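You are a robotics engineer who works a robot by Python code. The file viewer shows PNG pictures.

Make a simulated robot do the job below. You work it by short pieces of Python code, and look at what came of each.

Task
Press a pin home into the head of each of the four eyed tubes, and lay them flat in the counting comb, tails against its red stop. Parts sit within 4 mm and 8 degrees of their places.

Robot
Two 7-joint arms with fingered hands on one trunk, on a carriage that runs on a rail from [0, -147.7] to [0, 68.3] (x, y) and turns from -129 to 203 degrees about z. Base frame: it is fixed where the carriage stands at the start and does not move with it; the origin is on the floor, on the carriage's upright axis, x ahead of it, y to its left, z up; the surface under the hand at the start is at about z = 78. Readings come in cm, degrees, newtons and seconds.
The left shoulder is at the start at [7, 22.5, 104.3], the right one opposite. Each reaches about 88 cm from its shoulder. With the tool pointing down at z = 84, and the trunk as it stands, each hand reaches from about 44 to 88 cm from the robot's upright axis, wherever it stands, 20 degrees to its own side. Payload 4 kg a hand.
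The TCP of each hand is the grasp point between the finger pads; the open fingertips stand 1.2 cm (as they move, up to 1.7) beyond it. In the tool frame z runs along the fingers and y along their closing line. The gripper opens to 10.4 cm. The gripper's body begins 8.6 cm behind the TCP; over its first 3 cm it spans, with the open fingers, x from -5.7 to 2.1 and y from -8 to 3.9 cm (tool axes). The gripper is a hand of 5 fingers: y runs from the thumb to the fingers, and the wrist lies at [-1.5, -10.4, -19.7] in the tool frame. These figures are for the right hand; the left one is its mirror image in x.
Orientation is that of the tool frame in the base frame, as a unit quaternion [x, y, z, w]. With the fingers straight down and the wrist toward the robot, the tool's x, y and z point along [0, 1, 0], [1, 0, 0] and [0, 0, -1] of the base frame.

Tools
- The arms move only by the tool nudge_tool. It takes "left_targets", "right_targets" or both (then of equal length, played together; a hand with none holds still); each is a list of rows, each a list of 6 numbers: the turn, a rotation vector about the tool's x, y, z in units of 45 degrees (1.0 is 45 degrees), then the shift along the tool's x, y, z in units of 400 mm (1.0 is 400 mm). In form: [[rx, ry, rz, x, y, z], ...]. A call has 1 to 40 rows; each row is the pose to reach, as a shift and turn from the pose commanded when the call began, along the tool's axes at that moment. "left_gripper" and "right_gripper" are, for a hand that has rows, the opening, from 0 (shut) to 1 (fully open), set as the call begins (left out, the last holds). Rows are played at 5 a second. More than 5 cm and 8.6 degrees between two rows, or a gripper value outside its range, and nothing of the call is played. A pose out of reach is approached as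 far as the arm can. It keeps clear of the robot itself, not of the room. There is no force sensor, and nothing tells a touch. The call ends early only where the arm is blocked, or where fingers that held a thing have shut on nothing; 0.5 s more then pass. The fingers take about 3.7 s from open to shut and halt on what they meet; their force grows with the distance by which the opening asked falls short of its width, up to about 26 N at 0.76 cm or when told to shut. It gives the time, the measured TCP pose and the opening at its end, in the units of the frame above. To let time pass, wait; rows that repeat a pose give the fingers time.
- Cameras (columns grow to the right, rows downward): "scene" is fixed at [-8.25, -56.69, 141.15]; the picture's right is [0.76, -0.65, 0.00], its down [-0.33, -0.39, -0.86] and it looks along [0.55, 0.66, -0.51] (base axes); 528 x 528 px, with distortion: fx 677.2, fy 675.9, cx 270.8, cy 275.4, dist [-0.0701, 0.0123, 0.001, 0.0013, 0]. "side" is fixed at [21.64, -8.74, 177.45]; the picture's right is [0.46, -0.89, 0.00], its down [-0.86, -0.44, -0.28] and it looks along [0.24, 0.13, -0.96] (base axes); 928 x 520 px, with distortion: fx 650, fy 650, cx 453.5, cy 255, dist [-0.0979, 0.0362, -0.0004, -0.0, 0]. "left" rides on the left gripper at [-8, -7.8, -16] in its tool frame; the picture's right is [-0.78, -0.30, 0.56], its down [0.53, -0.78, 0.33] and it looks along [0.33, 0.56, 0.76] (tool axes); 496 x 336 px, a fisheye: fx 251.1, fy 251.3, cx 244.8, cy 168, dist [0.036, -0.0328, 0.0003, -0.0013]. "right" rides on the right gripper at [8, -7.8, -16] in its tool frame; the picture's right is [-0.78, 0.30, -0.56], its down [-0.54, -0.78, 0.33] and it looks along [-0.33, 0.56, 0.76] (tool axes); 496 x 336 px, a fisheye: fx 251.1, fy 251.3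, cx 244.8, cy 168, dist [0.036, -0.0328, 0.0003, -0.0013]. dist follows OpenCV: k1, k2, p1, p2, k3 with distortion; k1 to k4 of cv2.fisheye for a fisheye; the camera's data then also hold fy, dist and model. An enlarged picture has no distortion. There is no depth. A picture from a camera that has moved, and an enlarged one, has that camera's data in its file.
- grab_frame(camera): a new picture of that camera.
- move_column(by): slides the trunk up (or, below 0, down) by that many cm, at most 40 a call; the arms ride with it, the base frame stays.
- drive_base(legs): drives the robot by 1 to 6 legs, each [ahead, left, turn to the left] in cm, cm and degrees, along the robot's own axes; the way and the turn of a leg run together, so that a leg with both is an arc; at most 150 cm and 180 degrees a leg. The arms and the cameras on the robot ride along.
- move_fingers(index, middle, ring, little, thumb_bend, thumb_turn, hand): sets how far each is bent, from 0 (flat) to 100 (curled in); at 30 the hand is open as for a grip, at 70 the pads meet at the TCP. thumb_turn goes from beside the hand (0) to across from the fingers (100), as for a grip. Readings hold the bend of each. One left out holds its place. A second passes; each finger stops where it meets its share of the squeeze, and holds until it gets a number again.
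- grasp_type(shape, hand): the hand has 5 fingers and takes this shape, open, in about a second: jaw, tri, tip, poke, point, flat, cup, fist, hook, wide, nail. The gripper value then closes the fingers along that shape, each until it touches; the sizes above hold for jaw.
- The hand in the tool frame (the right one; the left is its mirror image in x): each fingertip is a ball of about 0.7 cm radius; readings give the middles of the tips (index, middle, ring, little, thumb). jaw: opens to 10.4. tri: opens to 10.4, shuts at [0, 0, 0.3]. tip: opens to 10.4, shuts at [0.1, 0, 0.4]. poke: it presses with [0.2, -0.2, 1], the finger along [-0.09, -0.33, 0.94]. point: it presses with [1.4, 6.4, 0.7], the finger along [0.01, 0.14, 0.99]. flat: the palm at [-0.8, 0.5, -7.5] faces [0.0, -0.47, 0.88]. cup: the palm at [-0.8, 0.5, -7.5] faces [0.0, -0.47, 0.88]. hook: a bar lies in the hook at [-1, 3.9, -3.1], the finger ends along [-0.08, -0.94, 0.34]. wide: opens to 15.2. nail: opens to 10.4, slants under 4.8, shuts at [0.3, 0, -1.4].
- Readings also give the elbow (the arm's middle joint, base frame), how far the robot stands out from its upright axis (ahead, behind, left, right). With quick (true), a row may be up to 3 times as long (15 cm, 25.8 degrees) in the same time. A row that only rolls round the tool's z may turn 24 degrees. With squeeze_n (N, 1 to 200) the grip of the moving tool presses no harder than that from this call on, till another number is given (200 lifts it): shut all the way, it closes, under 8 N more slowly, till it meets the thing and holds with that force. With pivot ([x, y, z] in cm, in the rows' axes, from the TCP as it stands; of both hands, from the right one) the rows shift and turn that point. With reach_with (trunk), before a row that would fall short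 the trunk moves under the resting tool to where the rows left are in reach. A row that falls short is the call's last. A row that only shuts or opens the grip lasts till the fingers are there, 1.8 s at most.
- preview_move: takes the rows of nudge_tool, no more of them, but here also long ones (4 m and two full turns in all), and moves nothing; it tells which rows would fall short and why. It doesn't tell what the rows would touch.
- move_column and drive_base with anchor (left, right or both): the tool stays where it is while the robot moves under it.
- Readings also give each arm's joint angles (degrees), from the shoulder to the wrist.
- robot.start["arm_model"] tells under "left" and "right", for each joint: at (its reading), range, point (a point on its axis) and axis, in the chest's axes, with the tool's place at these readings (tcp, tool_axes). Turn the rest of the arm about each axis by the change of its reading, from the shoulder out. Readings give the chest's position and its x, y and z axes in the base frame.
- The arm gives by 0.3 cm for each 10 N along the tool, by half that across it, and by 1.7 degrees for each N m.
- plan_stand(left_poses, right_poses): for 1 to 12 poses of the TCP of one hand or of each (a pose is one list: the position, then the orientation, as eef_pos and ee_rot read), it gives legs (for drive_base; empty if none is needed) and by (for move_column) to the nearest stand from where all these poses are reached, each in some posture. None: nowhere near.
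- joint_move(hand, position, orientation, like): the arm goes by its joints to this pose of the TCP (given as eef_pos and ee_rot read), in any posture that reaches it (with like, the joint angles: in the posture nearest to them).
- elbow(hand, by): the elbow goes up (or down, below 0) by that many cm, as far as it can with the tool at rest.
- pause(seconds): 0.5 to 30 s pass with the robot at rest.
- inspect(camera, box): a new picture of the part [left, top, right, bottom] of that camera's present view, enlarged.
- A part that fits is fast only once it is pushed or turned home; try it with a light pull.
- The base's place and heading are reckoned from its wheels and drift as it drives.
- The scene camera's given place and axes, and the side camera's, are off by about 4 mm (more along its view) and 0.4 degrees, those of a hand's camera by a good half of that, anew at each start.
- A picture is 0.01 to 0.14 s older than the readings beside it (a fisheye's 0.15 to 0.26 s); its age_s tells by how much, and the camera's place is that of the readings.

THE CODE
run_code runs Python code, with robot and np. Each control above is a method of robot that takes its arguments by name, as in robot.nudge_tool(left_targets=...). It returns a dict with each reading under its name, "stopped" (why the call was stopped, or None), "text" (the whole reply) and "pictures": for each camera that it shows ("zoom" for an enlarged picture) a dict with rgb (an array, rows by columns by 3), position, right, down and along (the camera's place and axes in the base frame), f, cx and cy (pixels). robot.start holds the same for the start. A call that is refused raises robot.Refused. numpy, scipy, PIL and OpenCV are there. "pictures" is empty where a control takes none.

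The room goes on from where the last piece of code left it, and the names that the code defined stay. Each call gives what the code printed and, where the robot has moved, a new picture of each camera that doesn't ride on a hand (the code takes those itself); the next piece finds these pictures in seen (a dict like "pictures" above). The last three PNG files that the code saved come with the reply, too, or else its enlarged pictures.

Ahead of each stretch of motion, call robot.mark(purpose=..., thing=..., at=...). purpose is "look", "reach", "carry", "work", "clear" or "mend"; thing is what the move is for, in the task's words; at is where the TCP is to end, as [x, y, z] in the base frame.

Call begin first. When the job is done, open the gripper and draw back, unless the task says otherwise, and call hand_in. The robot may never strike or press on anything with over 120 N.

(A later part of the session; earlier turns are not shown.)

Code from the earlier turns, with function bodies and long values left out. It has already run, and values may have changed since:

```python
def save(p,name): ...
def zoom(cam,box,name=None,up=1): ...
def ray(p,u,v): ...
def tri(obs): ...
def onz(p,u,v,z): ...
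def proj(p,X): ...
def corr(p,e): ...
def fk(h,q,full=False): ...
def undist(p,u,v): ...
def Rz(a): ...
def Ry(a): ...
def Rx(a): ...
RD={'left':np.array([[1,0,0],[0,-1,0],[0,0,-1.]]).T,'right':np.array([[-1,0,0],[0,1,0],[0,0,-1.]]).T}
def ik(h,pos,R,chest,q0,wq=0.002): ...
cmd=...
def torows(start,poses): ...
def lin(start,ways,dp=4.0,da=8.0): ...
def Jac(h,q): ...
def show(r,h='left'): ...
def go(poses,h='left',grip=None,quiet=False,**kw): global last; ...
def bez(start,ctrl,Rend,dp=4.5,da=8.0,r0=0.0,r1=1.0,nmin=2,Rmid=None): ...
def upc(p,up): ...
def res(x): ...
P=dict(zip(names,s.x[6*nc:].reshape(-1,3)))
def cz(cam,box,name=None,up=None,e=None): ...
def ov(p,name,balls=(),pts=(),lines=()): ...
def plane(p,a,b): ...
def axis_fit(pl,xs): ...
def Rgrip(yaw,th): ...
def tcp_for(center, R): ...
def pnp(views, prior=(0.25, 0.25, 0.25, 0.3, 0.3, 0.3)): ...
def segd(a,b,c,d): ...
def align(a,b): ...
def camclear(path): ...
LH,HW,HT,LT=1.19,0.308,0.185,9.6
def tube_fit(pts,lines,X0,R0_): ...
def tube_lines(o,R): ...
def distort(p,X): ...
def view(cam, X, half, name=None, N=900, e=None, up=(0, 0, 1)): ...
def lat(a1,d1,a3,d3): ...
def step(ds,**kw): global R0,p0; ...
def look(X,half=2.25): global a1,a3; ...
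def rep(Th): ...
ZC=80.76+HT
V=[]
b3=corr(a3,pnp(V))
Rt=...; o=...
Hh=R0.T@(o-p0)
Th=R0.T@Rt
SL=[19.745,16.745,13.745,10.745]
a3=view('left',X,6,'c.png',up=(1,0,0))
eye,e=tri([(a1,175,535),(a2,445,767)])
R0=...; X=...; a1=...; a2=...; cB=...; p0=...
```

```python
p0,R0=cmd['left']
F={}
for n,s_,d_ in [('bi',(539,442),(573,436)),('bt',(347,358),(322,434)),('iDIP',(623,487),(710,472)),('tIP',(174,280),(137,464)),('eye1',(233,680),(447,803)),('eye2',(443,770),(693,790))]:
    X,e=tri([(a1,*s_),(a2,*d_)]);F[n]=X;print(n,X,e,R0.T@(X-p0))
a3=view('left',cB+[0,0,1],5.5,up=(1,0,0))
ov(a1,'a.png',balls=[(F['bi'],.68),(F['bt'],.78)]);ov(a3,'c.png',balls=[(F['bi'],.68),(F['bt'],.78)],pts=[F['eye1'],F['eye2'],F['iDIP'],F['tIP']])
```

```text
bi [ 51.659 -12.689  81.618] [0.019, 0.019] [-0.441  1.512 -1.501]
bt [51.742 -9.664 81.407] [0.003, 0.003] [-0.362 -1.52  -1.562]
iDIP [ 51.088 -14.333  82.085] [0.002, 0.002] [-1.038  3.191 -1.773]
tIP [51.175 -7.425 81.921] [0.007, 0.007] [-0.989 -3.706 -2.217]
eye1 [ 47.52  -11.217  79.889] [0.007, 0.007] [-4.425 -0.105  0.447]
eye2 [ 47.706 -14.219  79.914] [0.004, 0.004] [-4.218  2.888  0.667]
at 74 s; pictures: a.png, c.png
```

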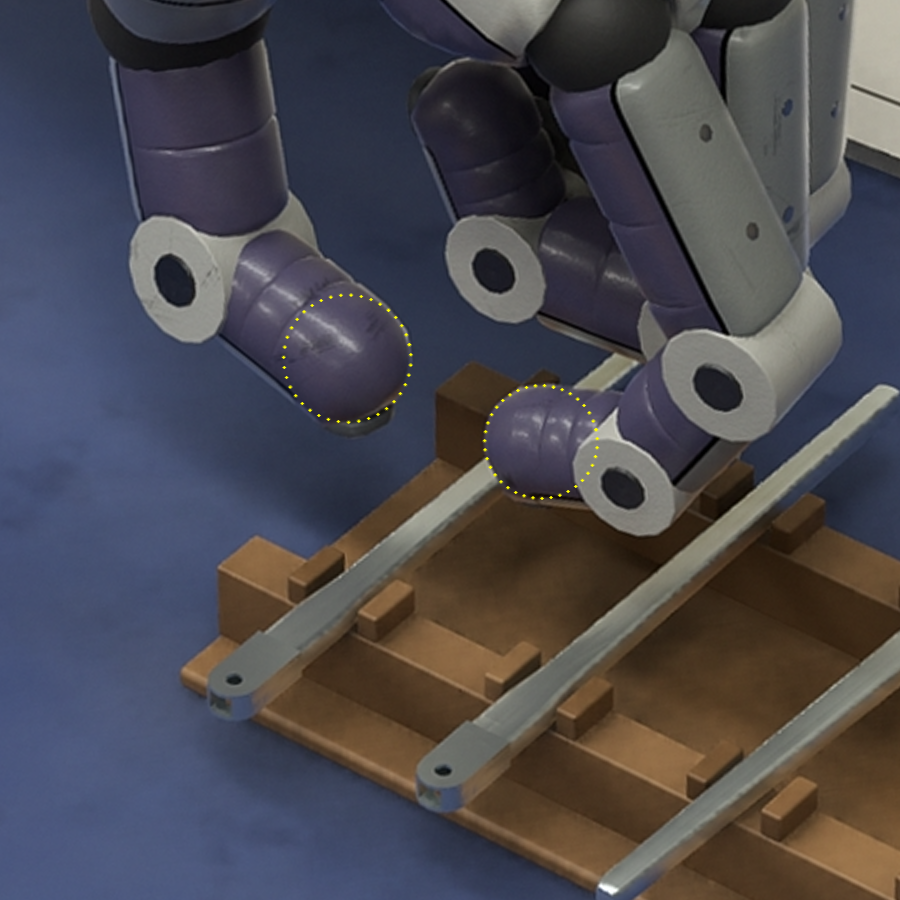

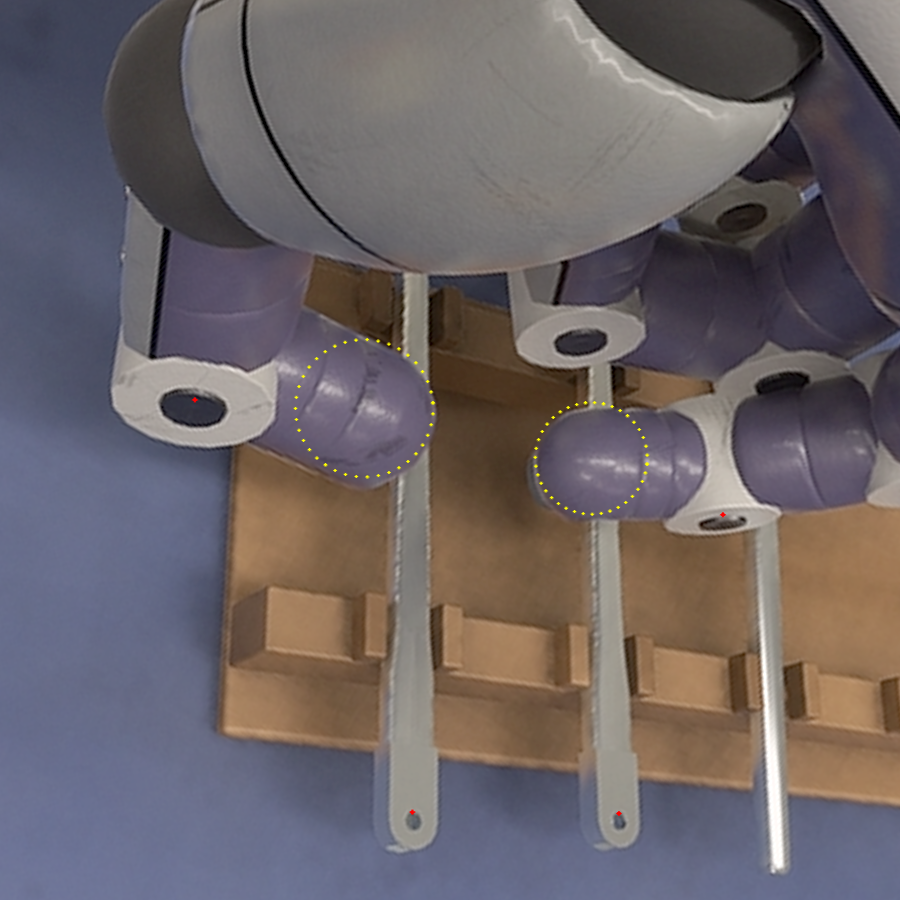

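```python
r=go(bez(cmd['left'],[p0+[0.05,0,-1.31]],R0,dp=0.8))
r=go([tuple(cmd['left'])],grip=0.0,squeeze_n=5)
X=cB
a1=view('scene',X,5.5,'a.png');a2=view('side',X,5.5,'b.png',up=(1,0,0));a3=view('left',X,5.5,'c.png',up=(1,0,0))
```

```text
t 74.3 stopped None pos [51.87, -11.34, 78.54] cmd [ 52.017 -11.316  78.648] drot [ 0.07 -0.06  0.1 ]
  w 1.54 tips [[-0.28, 1.55, -1.39], [0.97, -0.44, -4.71], [-0.3, -1.6, -1.47]] q [42.0, 34.3, -55.7, 90.2, 77.6, -57.3, -32.4] elbow [39.28, 28.67, 97.38] chest [-0.04, 0.2, 118.06]
t 75.6 stopped None pos [51.82, -11.39, 78.53] cmd [ 52.017 -11.316  78.648] drot [ 0.07 -0.06  0.1 ]
  w 0.2 tips [[-0.41, 0.6, -1.35], [0.89, -0.35, -5.15], [-0.33, -1.08, -1.59]] q [42.0, 34.3, -55.7, 90.3, 77.5, -57.3, -32.3] elbow [39.28, 28.67, 97.38] chest [-0.05, 0.17, 118.06]
at 76 s; pictures: scene, side, a.png, b.png, c.png
```

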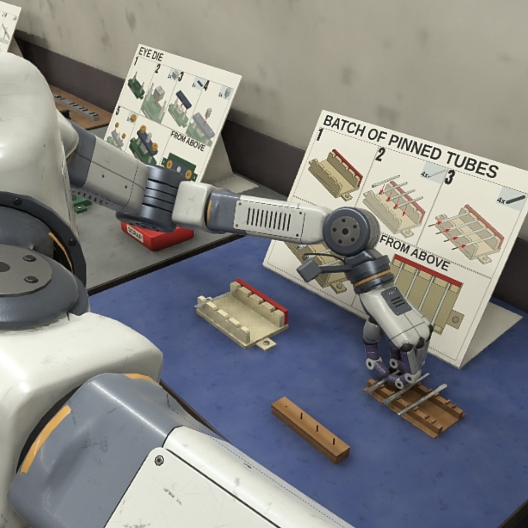

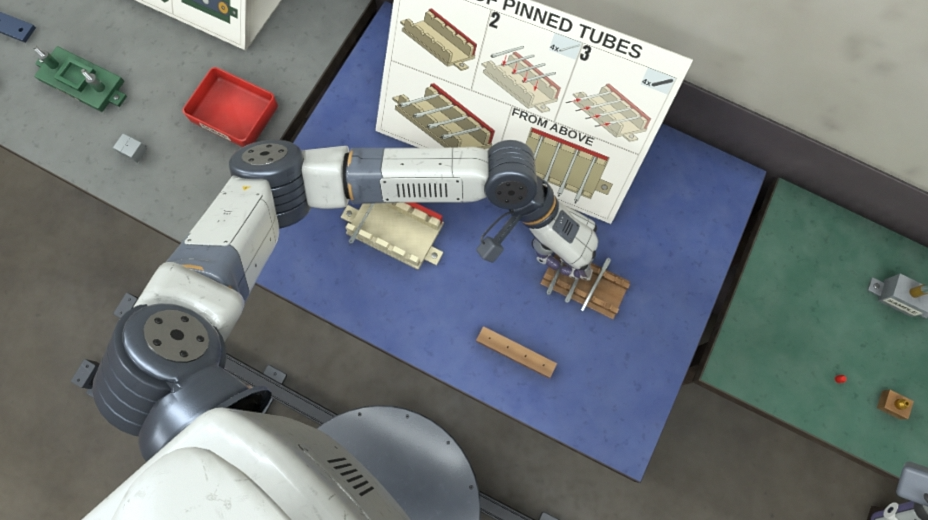

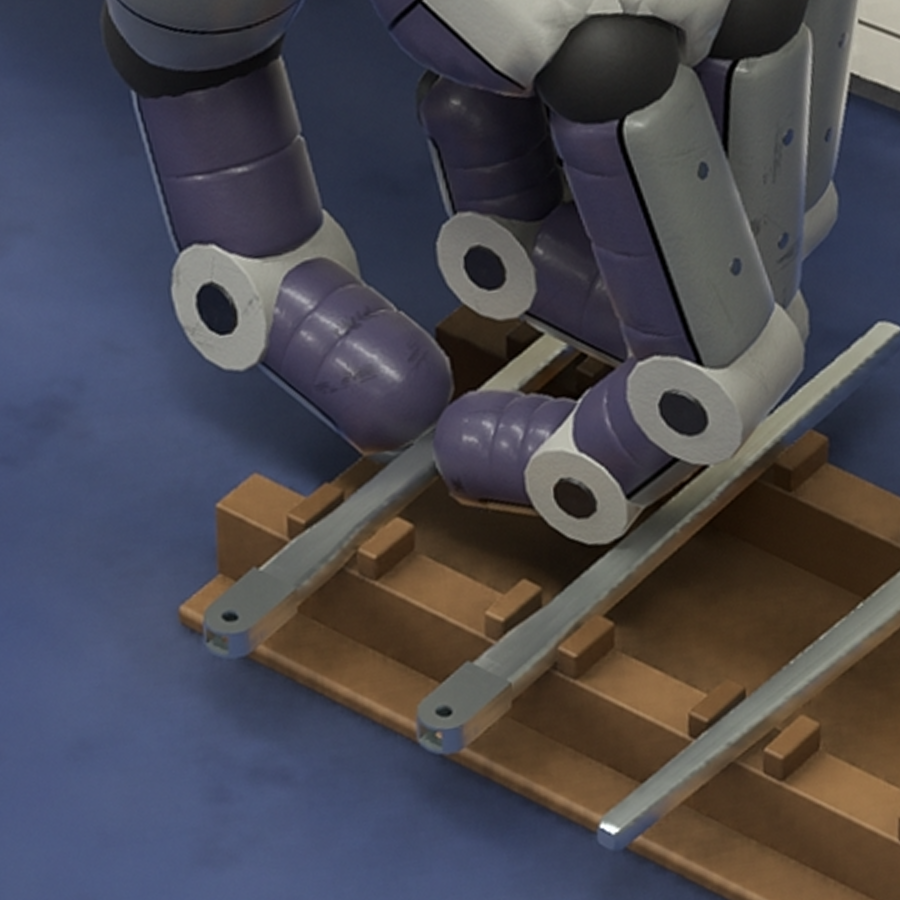

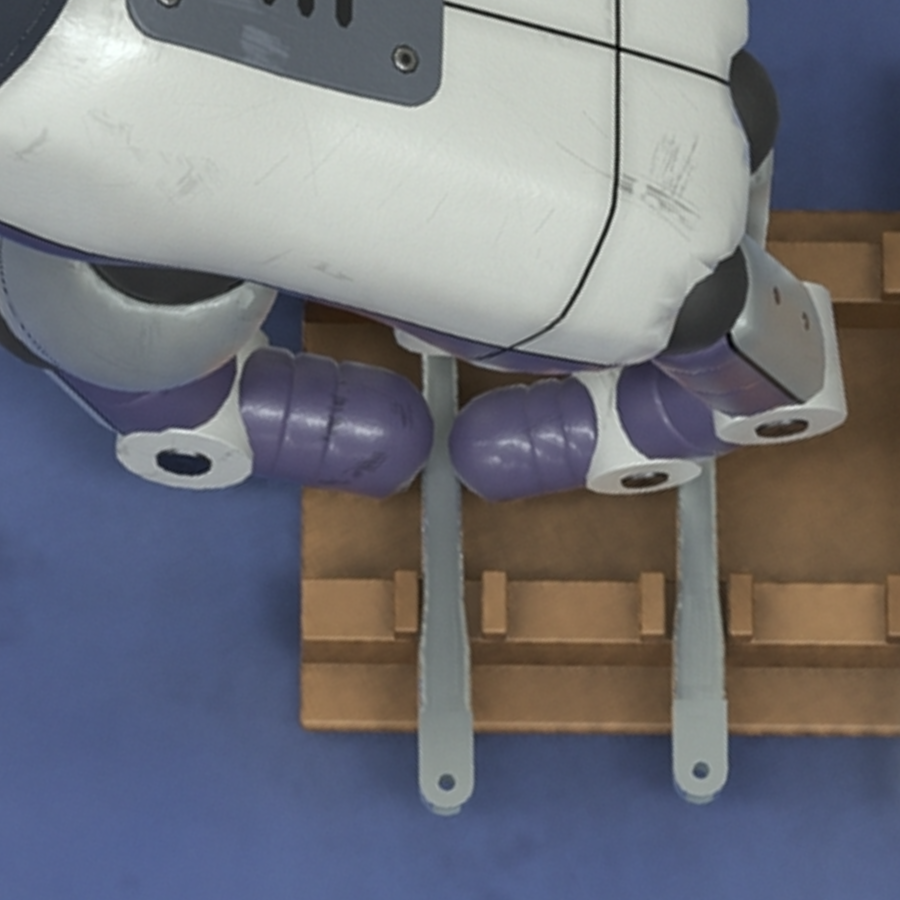

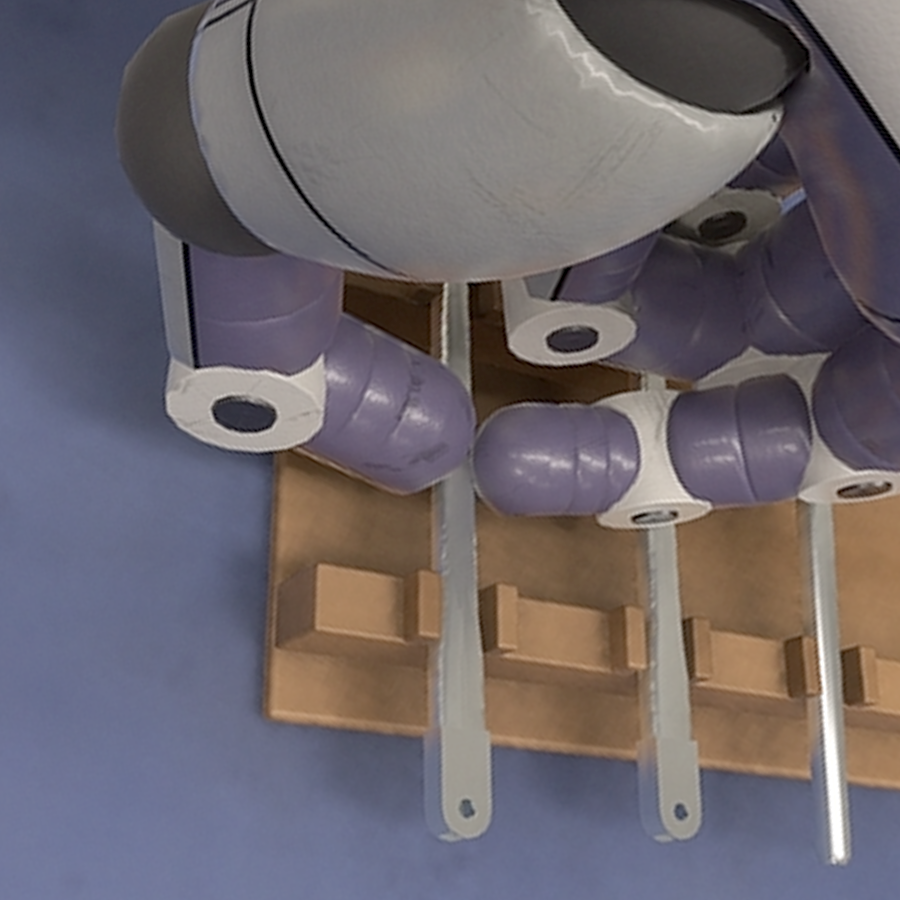

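```python
def guess(dist,yaw=4,droop=14,roll=-3):
    Th=Rz(yaw)@Ry(droop)@Rx(roll);return np.array([-0.37,-0.22,-0.9])-dist*Th[:,0],Th
def to_pin(pin,Hh,Th,name,pre=(0.6,1.4),psi=-27):
    p0,R0=cmd['left']
    Rp=Rz(psi)@Ry(-90)@RD['left']@align(Th[:,0],[1,0,0]);tgt=pin+[0,0,0.75]-Rp@Hh
    up=[(p0+[0,0,z],R0) for z in pre];s=up[-1]
    path=up+bez(s,[s[0]+[0,0,6],tgt+[4,0,1.8],tgt],Rp,r0=0.02,r1=0.97,da=7.5,dp=3)
    print(len(path),camclear(path+[(tgt-[0,0,2.3],Rp)]));print(np.array([(p+R@Hh) for p,R in path]).round(1).tolist())
    pv=robot.preview_move(left_targets=torows(cmd['left'],path+[(tgt-[0,0,2.3],Rp)]));print(pv['text'])
    if 'every row is in reach' in pv['text']:
        robot.mark(purpose='carry',thing=name,at=list(map(float,tgt)))
        go(path);robot.pause(seconds=0.5)
def look3(pin):
    global a1,a2,a3
    a1=view('scene',pin+[0,0,0.9],2.25,'a.png');a3=view('left',pin+[0,0,0.9],2.25,'c.png');a2=view('side',pin+[0,0,8],3.0,'b.png',N=600,up=(1,0,0))
Hh,Th=guess(4.5);rep(Th);pin=P['pintop2']
to_pin(pin,Hh,Th,'second eyed tube, head over the second pin');look3(pin)
```

```text
in hand: yaw 3.9 droop 14.0 roll -3.0
18 [16.  16.8 17.1 17.2 17.2 17.  16.5 15.7 14.5 13.1 11.5  9.6  7.8  6.1  4.6  3.4  2.5  2.7  1.5]
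[[47.3, -10.8, 79.4], [47.3, -10.8, 80.2], [47.3, -10.8, 80.7], [47.2, -10.7, 81.1], [46.9, -10.6, 81.5], [46.4, -10.4, 82.0], [45.8, -10.3, 82.4], [44.9, -10.1, 82.7], [43.9, -9.9, 82.9], [42.8, -9.7, 83.0], [41.7, -9.5, 83.0], [40.6, -9.3, 82.9], [39.6, -9.2, 82.7], [38.8, -9.2, 82.4], [38.1, -9.2, 82.1], [37.7, -9.2, 81.8], [37.4, -9.2, 81.6], [37.0, -9.2, 81.5]]
every row is in reach
left fingertips at the last pose, as now bent (base frame): [[36.2, -9.7, 83.8], [33.7, -7.2, 85.9], [33.7, -6.7, 87.6], [33.4, -6.5, 88.8], [36.8, -8.2, 83.8]]
t 79.5 stopped None pos [37.75, -9.87, 86.16] cmd [37.786 -9.842 86.106] drot [-0.1   0.2   0.39]
  w 0.13 tips [[-0.41, 0.6, -1.35], [0.88, -0.28, -5.7], [-0.22, -0.98, -1.49]] q [-8.3, 40.9, -48.4, 131.7, -30.5, -19.1, -28.1] elbow [19.15, 39.7, 91.6] chest [-0.05, 0.2, 118.02]
at 80 s; pictures: scene, side, a.png, c.png, b.png
```

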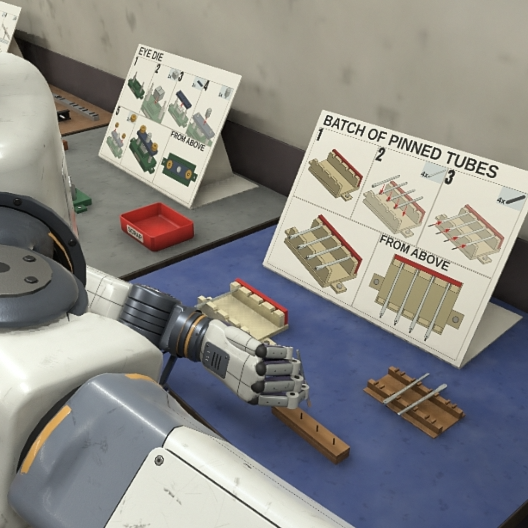

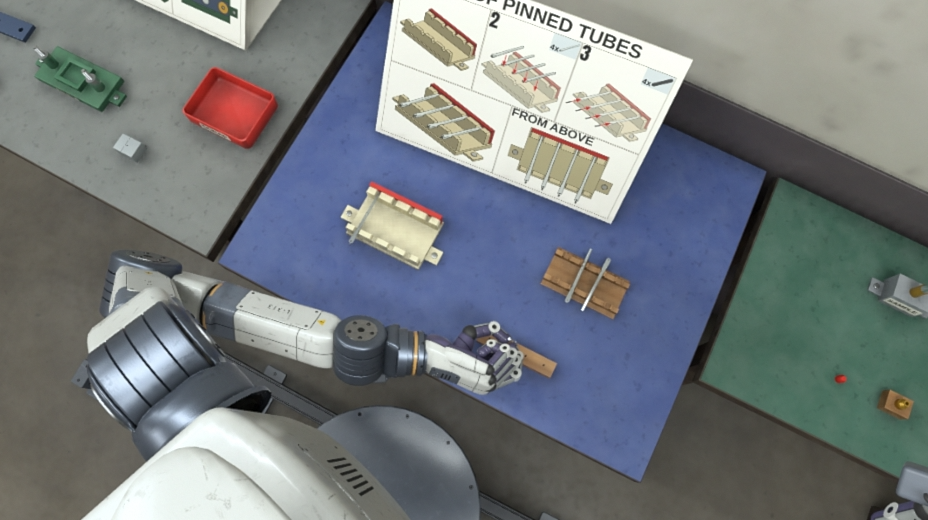

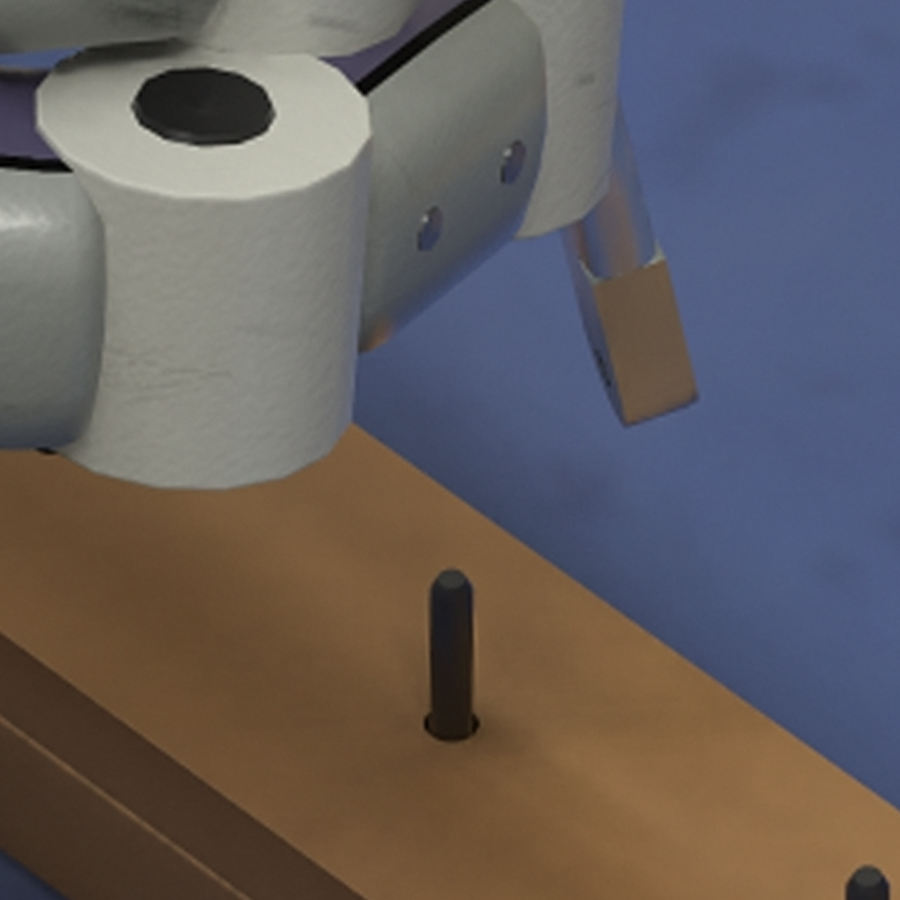

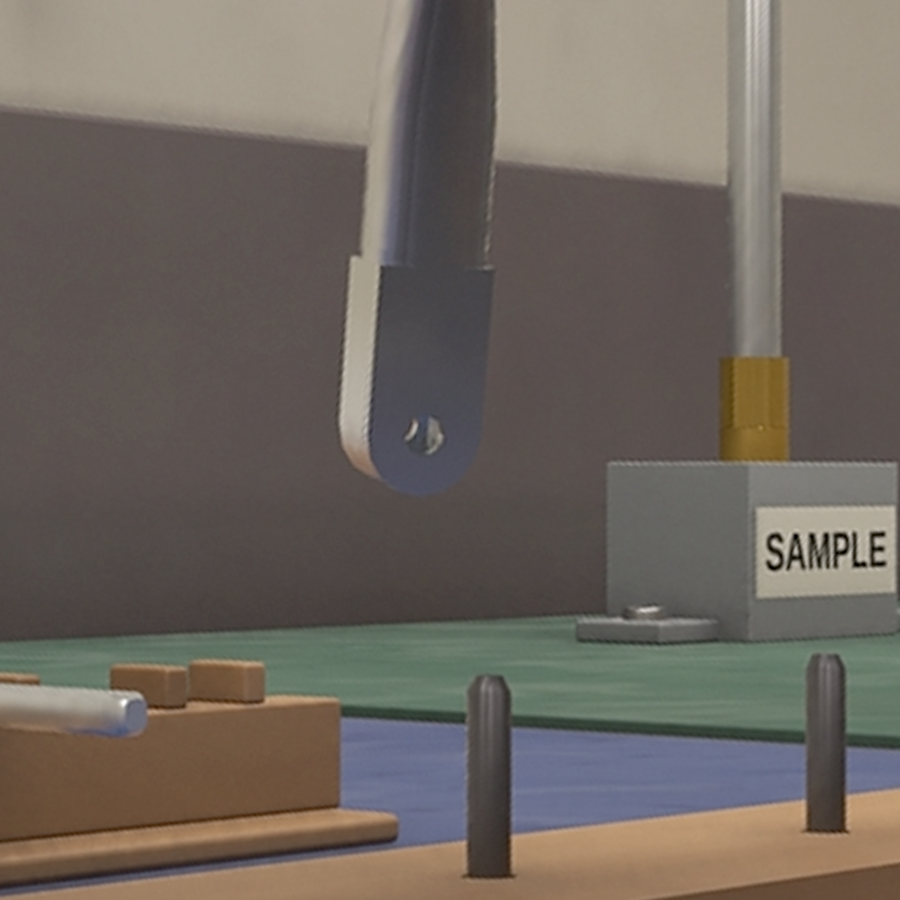

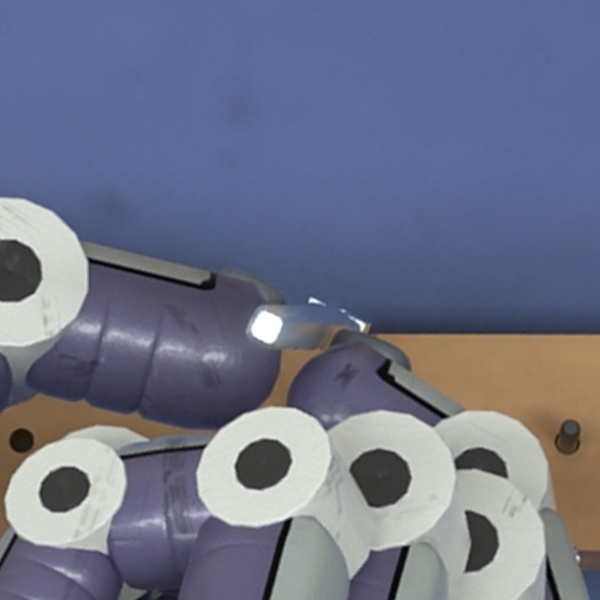

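```python
def upright(pin,o,Rt,gap=0.22):
    global Hh,Th
    p0,R0=cmd['left'];Hh=R0.T@(o-p0);Th=R0.T@Rt;print(o,Rt[:,0],Hh);rep(Th)
    Rp=align(Rt[:,0],[0,0,1])@R0
    go(bez(cmd['left'],[pin+[0,0,gap]-Rp@Hh],Rp,da=4,dp=0.7));robot.pause(seconds=0.5)
p0,R0=cmd['left']
b3=corr(a3,pnp([(a3,P['pintop2'],489,675),(a3,P['pinbot2'],490,877),(a3,P['pintop3'],825,654),(a3,P['pinbot3'],826,831)]))
o,Rt=tube_fit([(b3,(HW,0,-HT),424,436),(b3,(LH,HW,-HT),494,269),(b3,(LH,-HW,-HT),381,266),(b3,(LH,-HW,HT),351,256),
  (a1,(LH,HW,-HT),593,284),(a1,(LH,HW,HT),666,259),(a2,(LT,0,0),266,326)],[(b3,444,10)],p0+R0@Hh,R0@Th)
upright(pin,o,Rt);look3(pin)
```

```text
pnp [-0.186 -0.194  0.006  0.122 -0.024 -0.002] res 0.41
fit res [ 0.    -0.006 -0.019 -0.004  0.006 -0.002  0.016  0.001  0.008  0.01  -0.009  0.005  0.001  0.002 -0.016]
[37.966 -9.686 81.649] [-0.169  0.084  0.982] [-4.277 -0.521  1.163]
in hand: yaw 3.8 droop 24.9 roll 2.6
t 81.2 stopped None pos [37.67, -9.82, 85.28] cmd [37.592 -9.756 85.314] drot [ 0.19 -0.03  0.21]
  w 0.13 tips [[-0.41, 0.6, -1.35], [0.88, -0.28, -5.7], [-0.31, -1.04, -1.5]] q [2.5, 45.2, -56.0, 134.9, -15.0, -30.6, -28.5] elbow [24.04, 39.6, 92.83] chest [-0.03, 0.19, 118.01]
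at 82 s; pictures: scene, side, a.png, c.png, b.png
```

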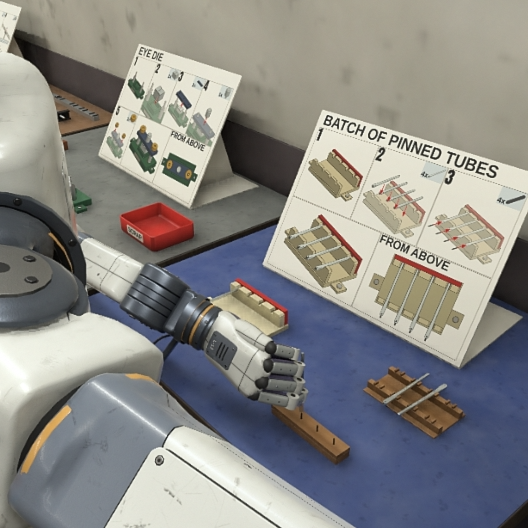

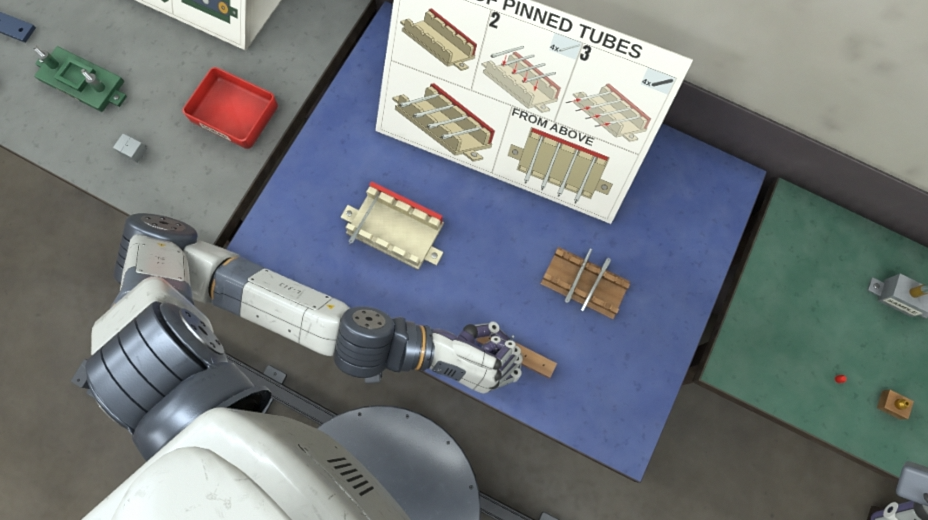

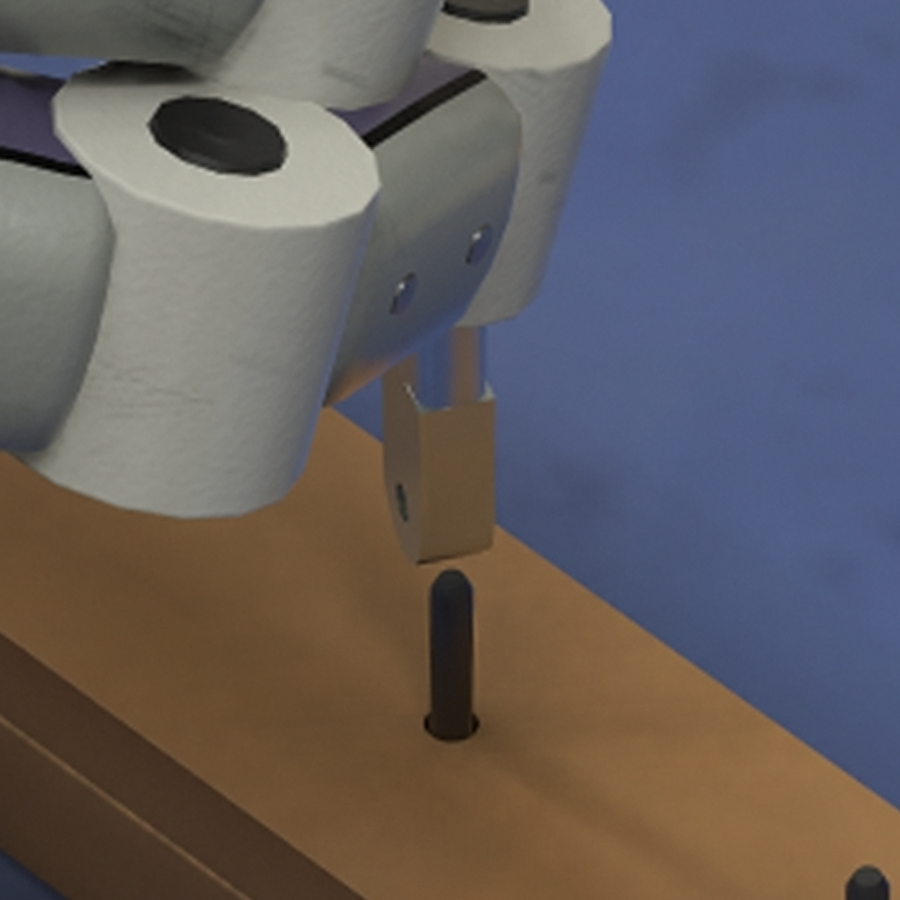

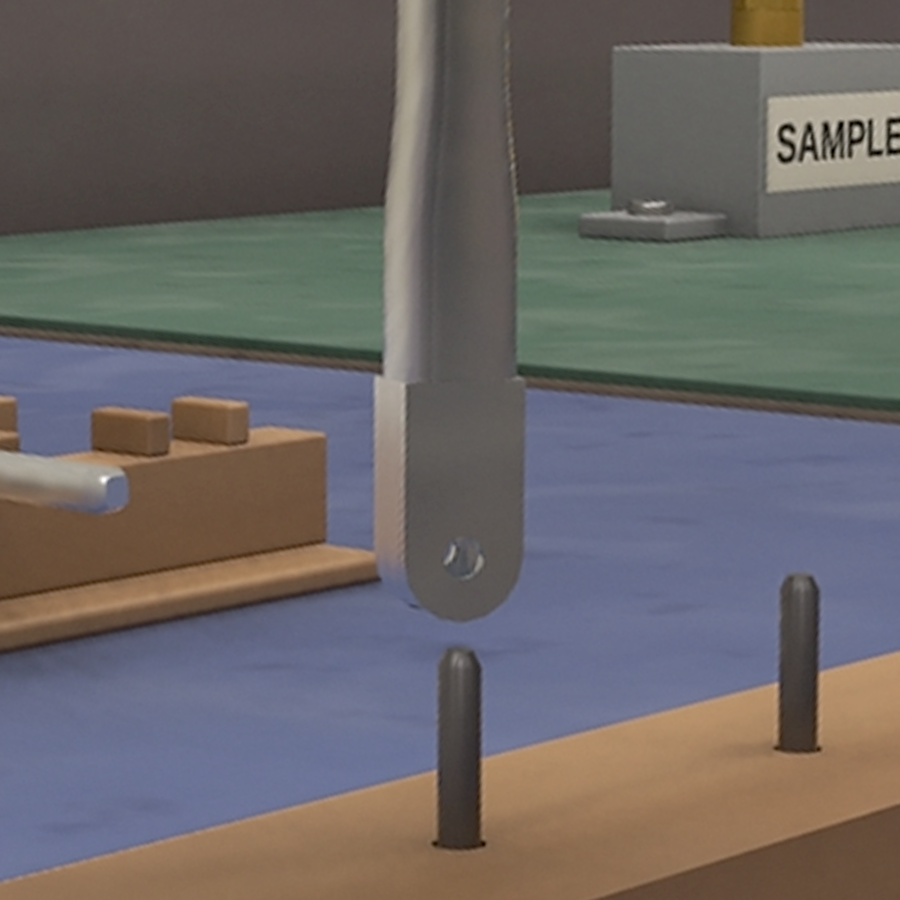

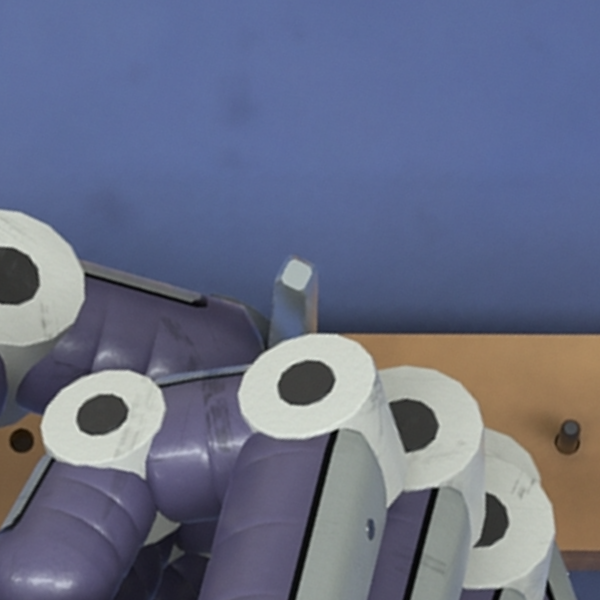

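```python
d=lat(a1,12.5,a3,11);print(d)
robot.mark(purpose='work',thing='second pin into the head of the eyed tube',at=list(map(float,cmd['left'][0]+d+[0,0,-1.2])))
r=step([d+[0,0,-0.01],d+[0,0,-0.1],d+[0,0,-0.25],d+[0,0,-0.42],d+[0,0,-0.58]]);r=robot.pause(seconds=0.5);look3(pin)
```

```text
[ 0.002 -0.088  0.   ]
t 82.9 stopped None pos [37.66, -9.8, 84.7] cmd [37.594 -9.844 84.734] drot [0.27 0.05 0.1 ]
  w 0.13 tips [[-0.41, 0.6, -1.35], [0.88, -0.28, -5.7], [-0.34, -1.01, -1.52]] q [2.2, 44.8, -56.0, 133.9, -15.5, -29.7, -28.4] elbow [24.02, 39.79, 92.74] chest [-0.04, 0.2, 118.02]
at 83 s; pictures: scene, side, a.png, c.png, b.png
```

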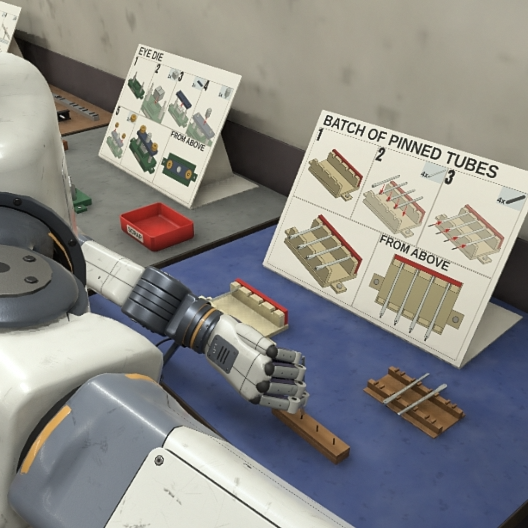

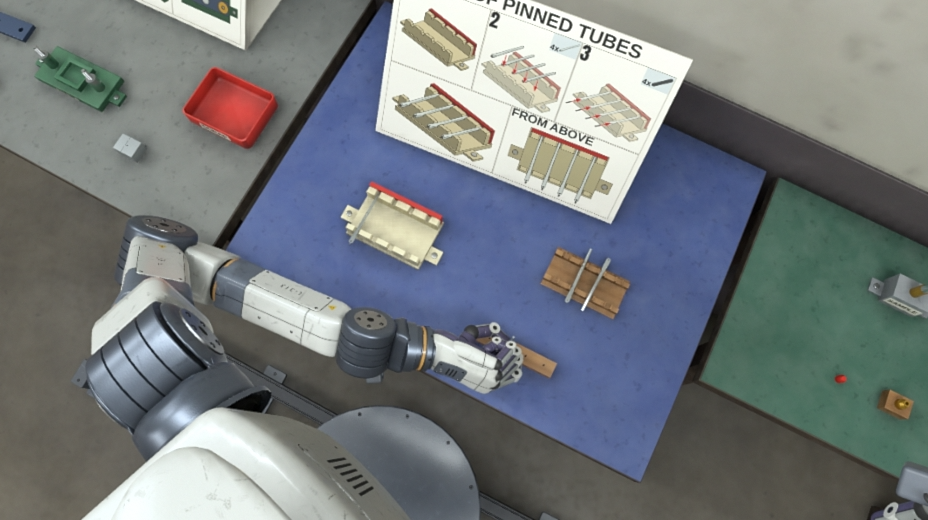

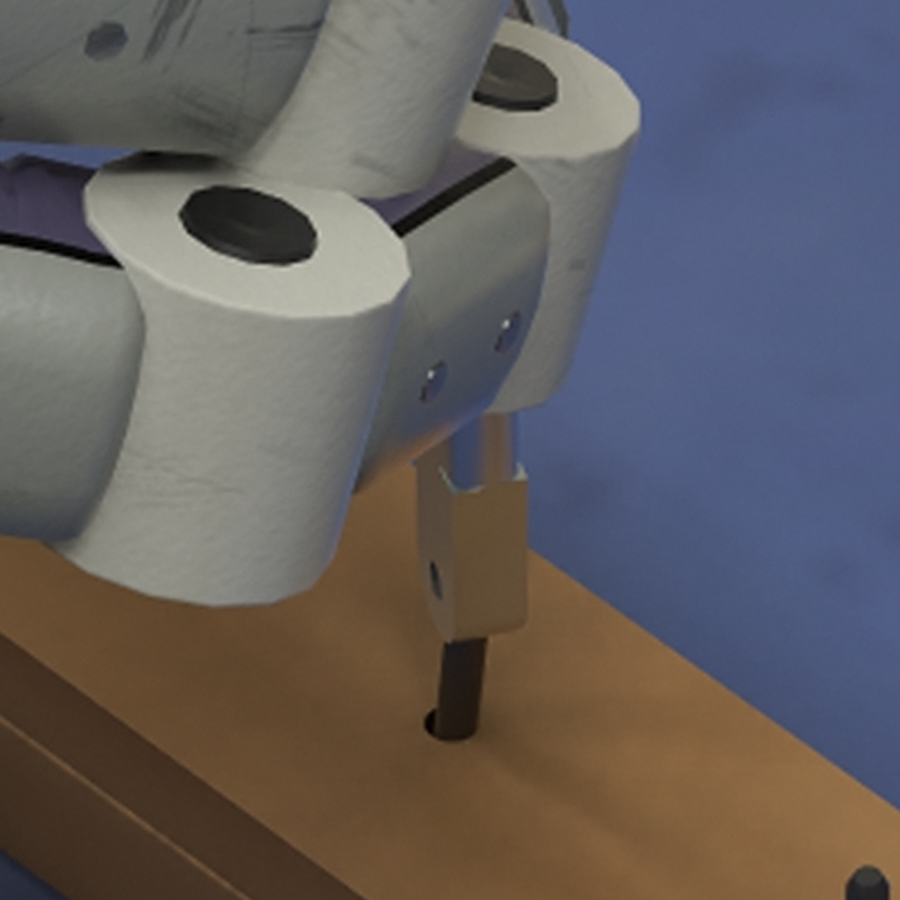

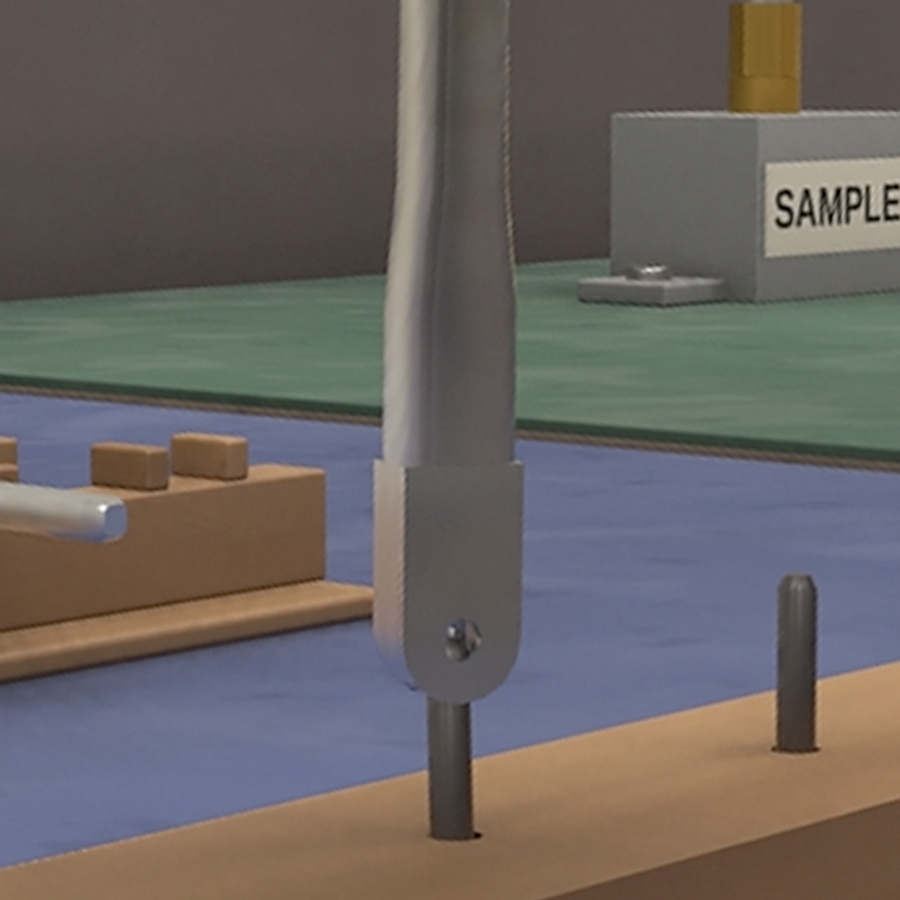

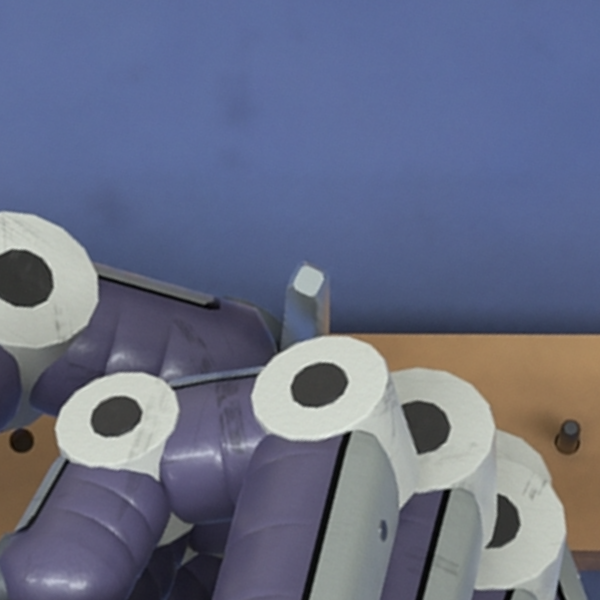

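```python
d=lat(a1,-19,a3,6);print(d)
r=step([d+[0,0,-0.05],d+[0,0,-0.22],d+[0,0,-0.4]]);r=robot.pause(seconds=0.5);look3(pin)
```

```text
[-0.082  0.051  0.   ]
t 84.3 stopped None pos [37.49, -9.79, 84.41] cmd [37.512 -9.793 84.334] drot [0.27 0.05 0.1 ]
  w 0.13 tips [[-0.41, 0.6, -1.35], [0.88, -0.28, -5.7], [-0.34, -1.01, -1.52]] q [1.3, 44.5, -55.8, 133.4, -16.3, -29.1, -28.3] elbow [23.81, 39.3, 92.68] chest [-0.06, 0.2, 118.02]
at 85 s; pictures: scene, side, a.png, c.png, b.png
```

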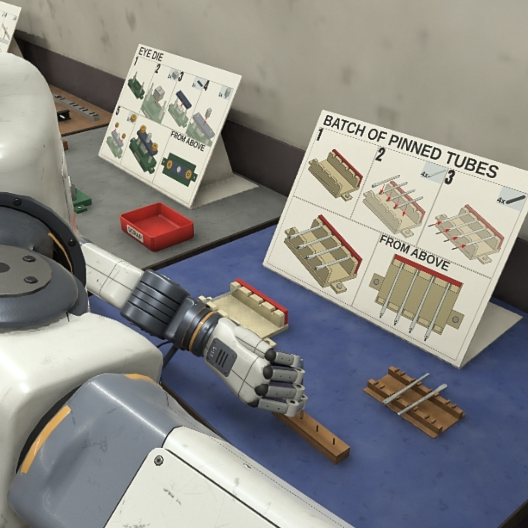

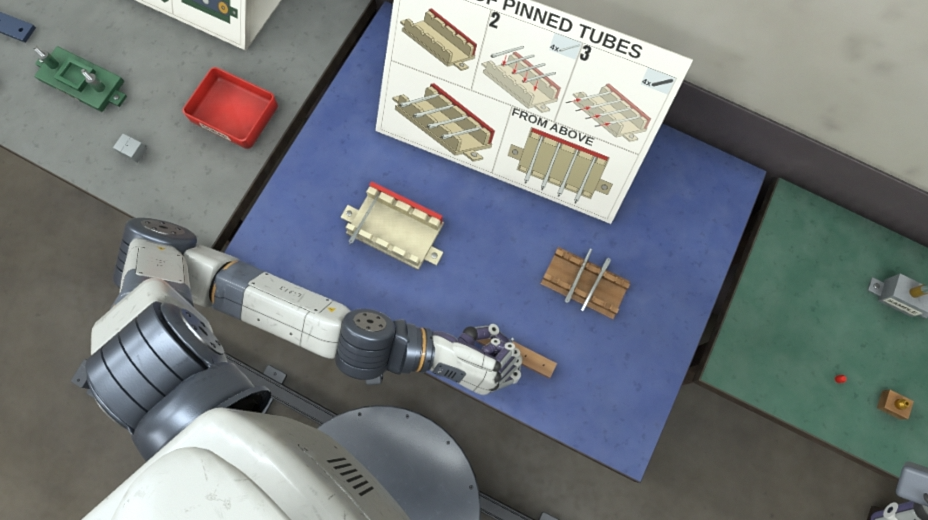

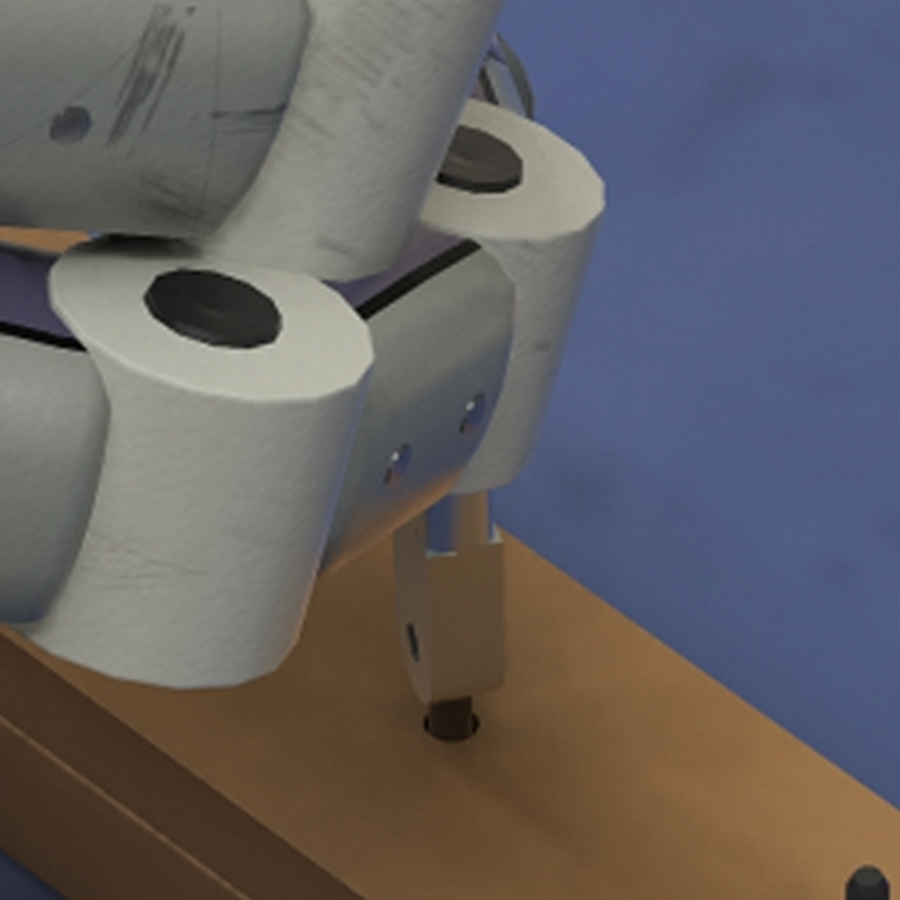

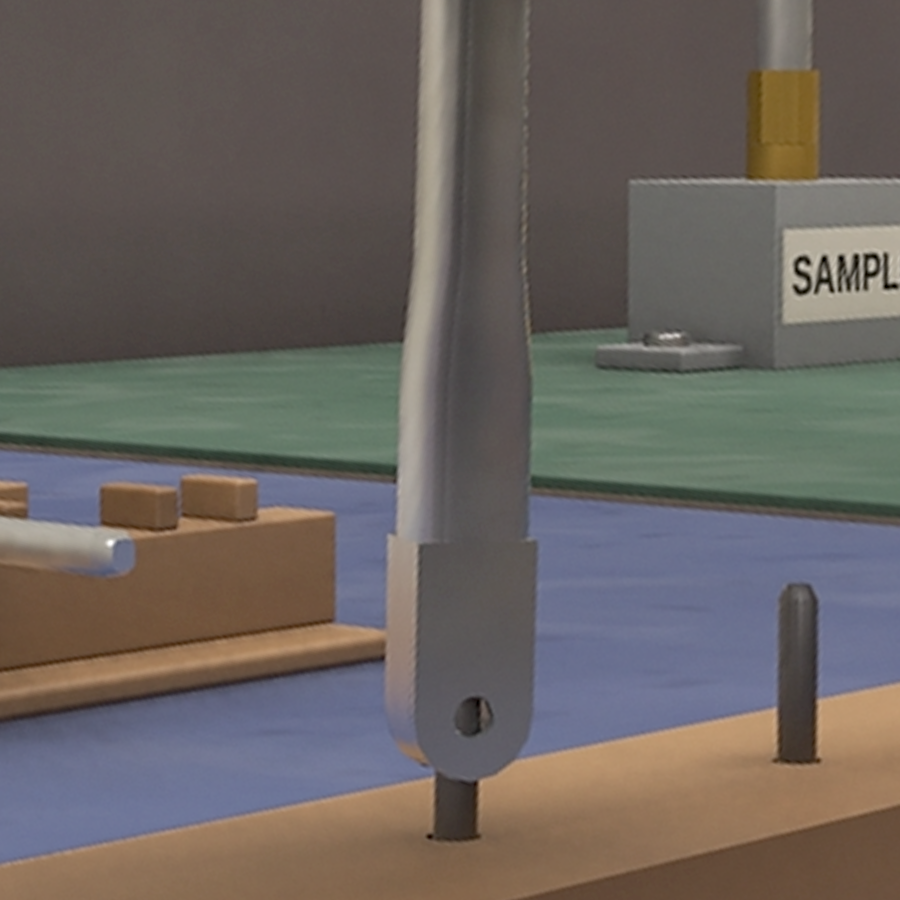

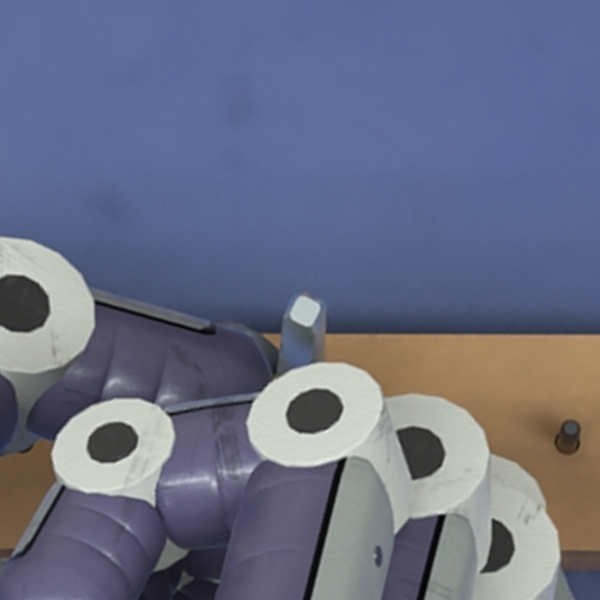

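```python
d=lat(a1,6,a3,-8);print(d)
r=step([d+[0,0,-0.12],d+[0,0,-0.25],d+[0,0,-0.37]]);r=robot.pause(seconds=0.5);look3(pin)
```

```text
[0.047 0.006 0.   ]
t 85.8 stopped None pos [37.46, -9.86, 84.04] cmd [37.559 -9.786 83.964] drot [0.27 0.05 0.1 ]
  w 0.13 tips [[-0.41, 0.6, -1.35], [0.88, -0.28, -5.7], [-0.14, -1.06, -1.51]] q [0.9, 44.4, -55.7, 132.8, -16.8, -28.4, -28.2] elbow [23.46, 39.59, 92.8] chest [-0.06, 0.2, 118.01]
at 86 s; pictures: scene, side, a.png, c.png, b.png
```

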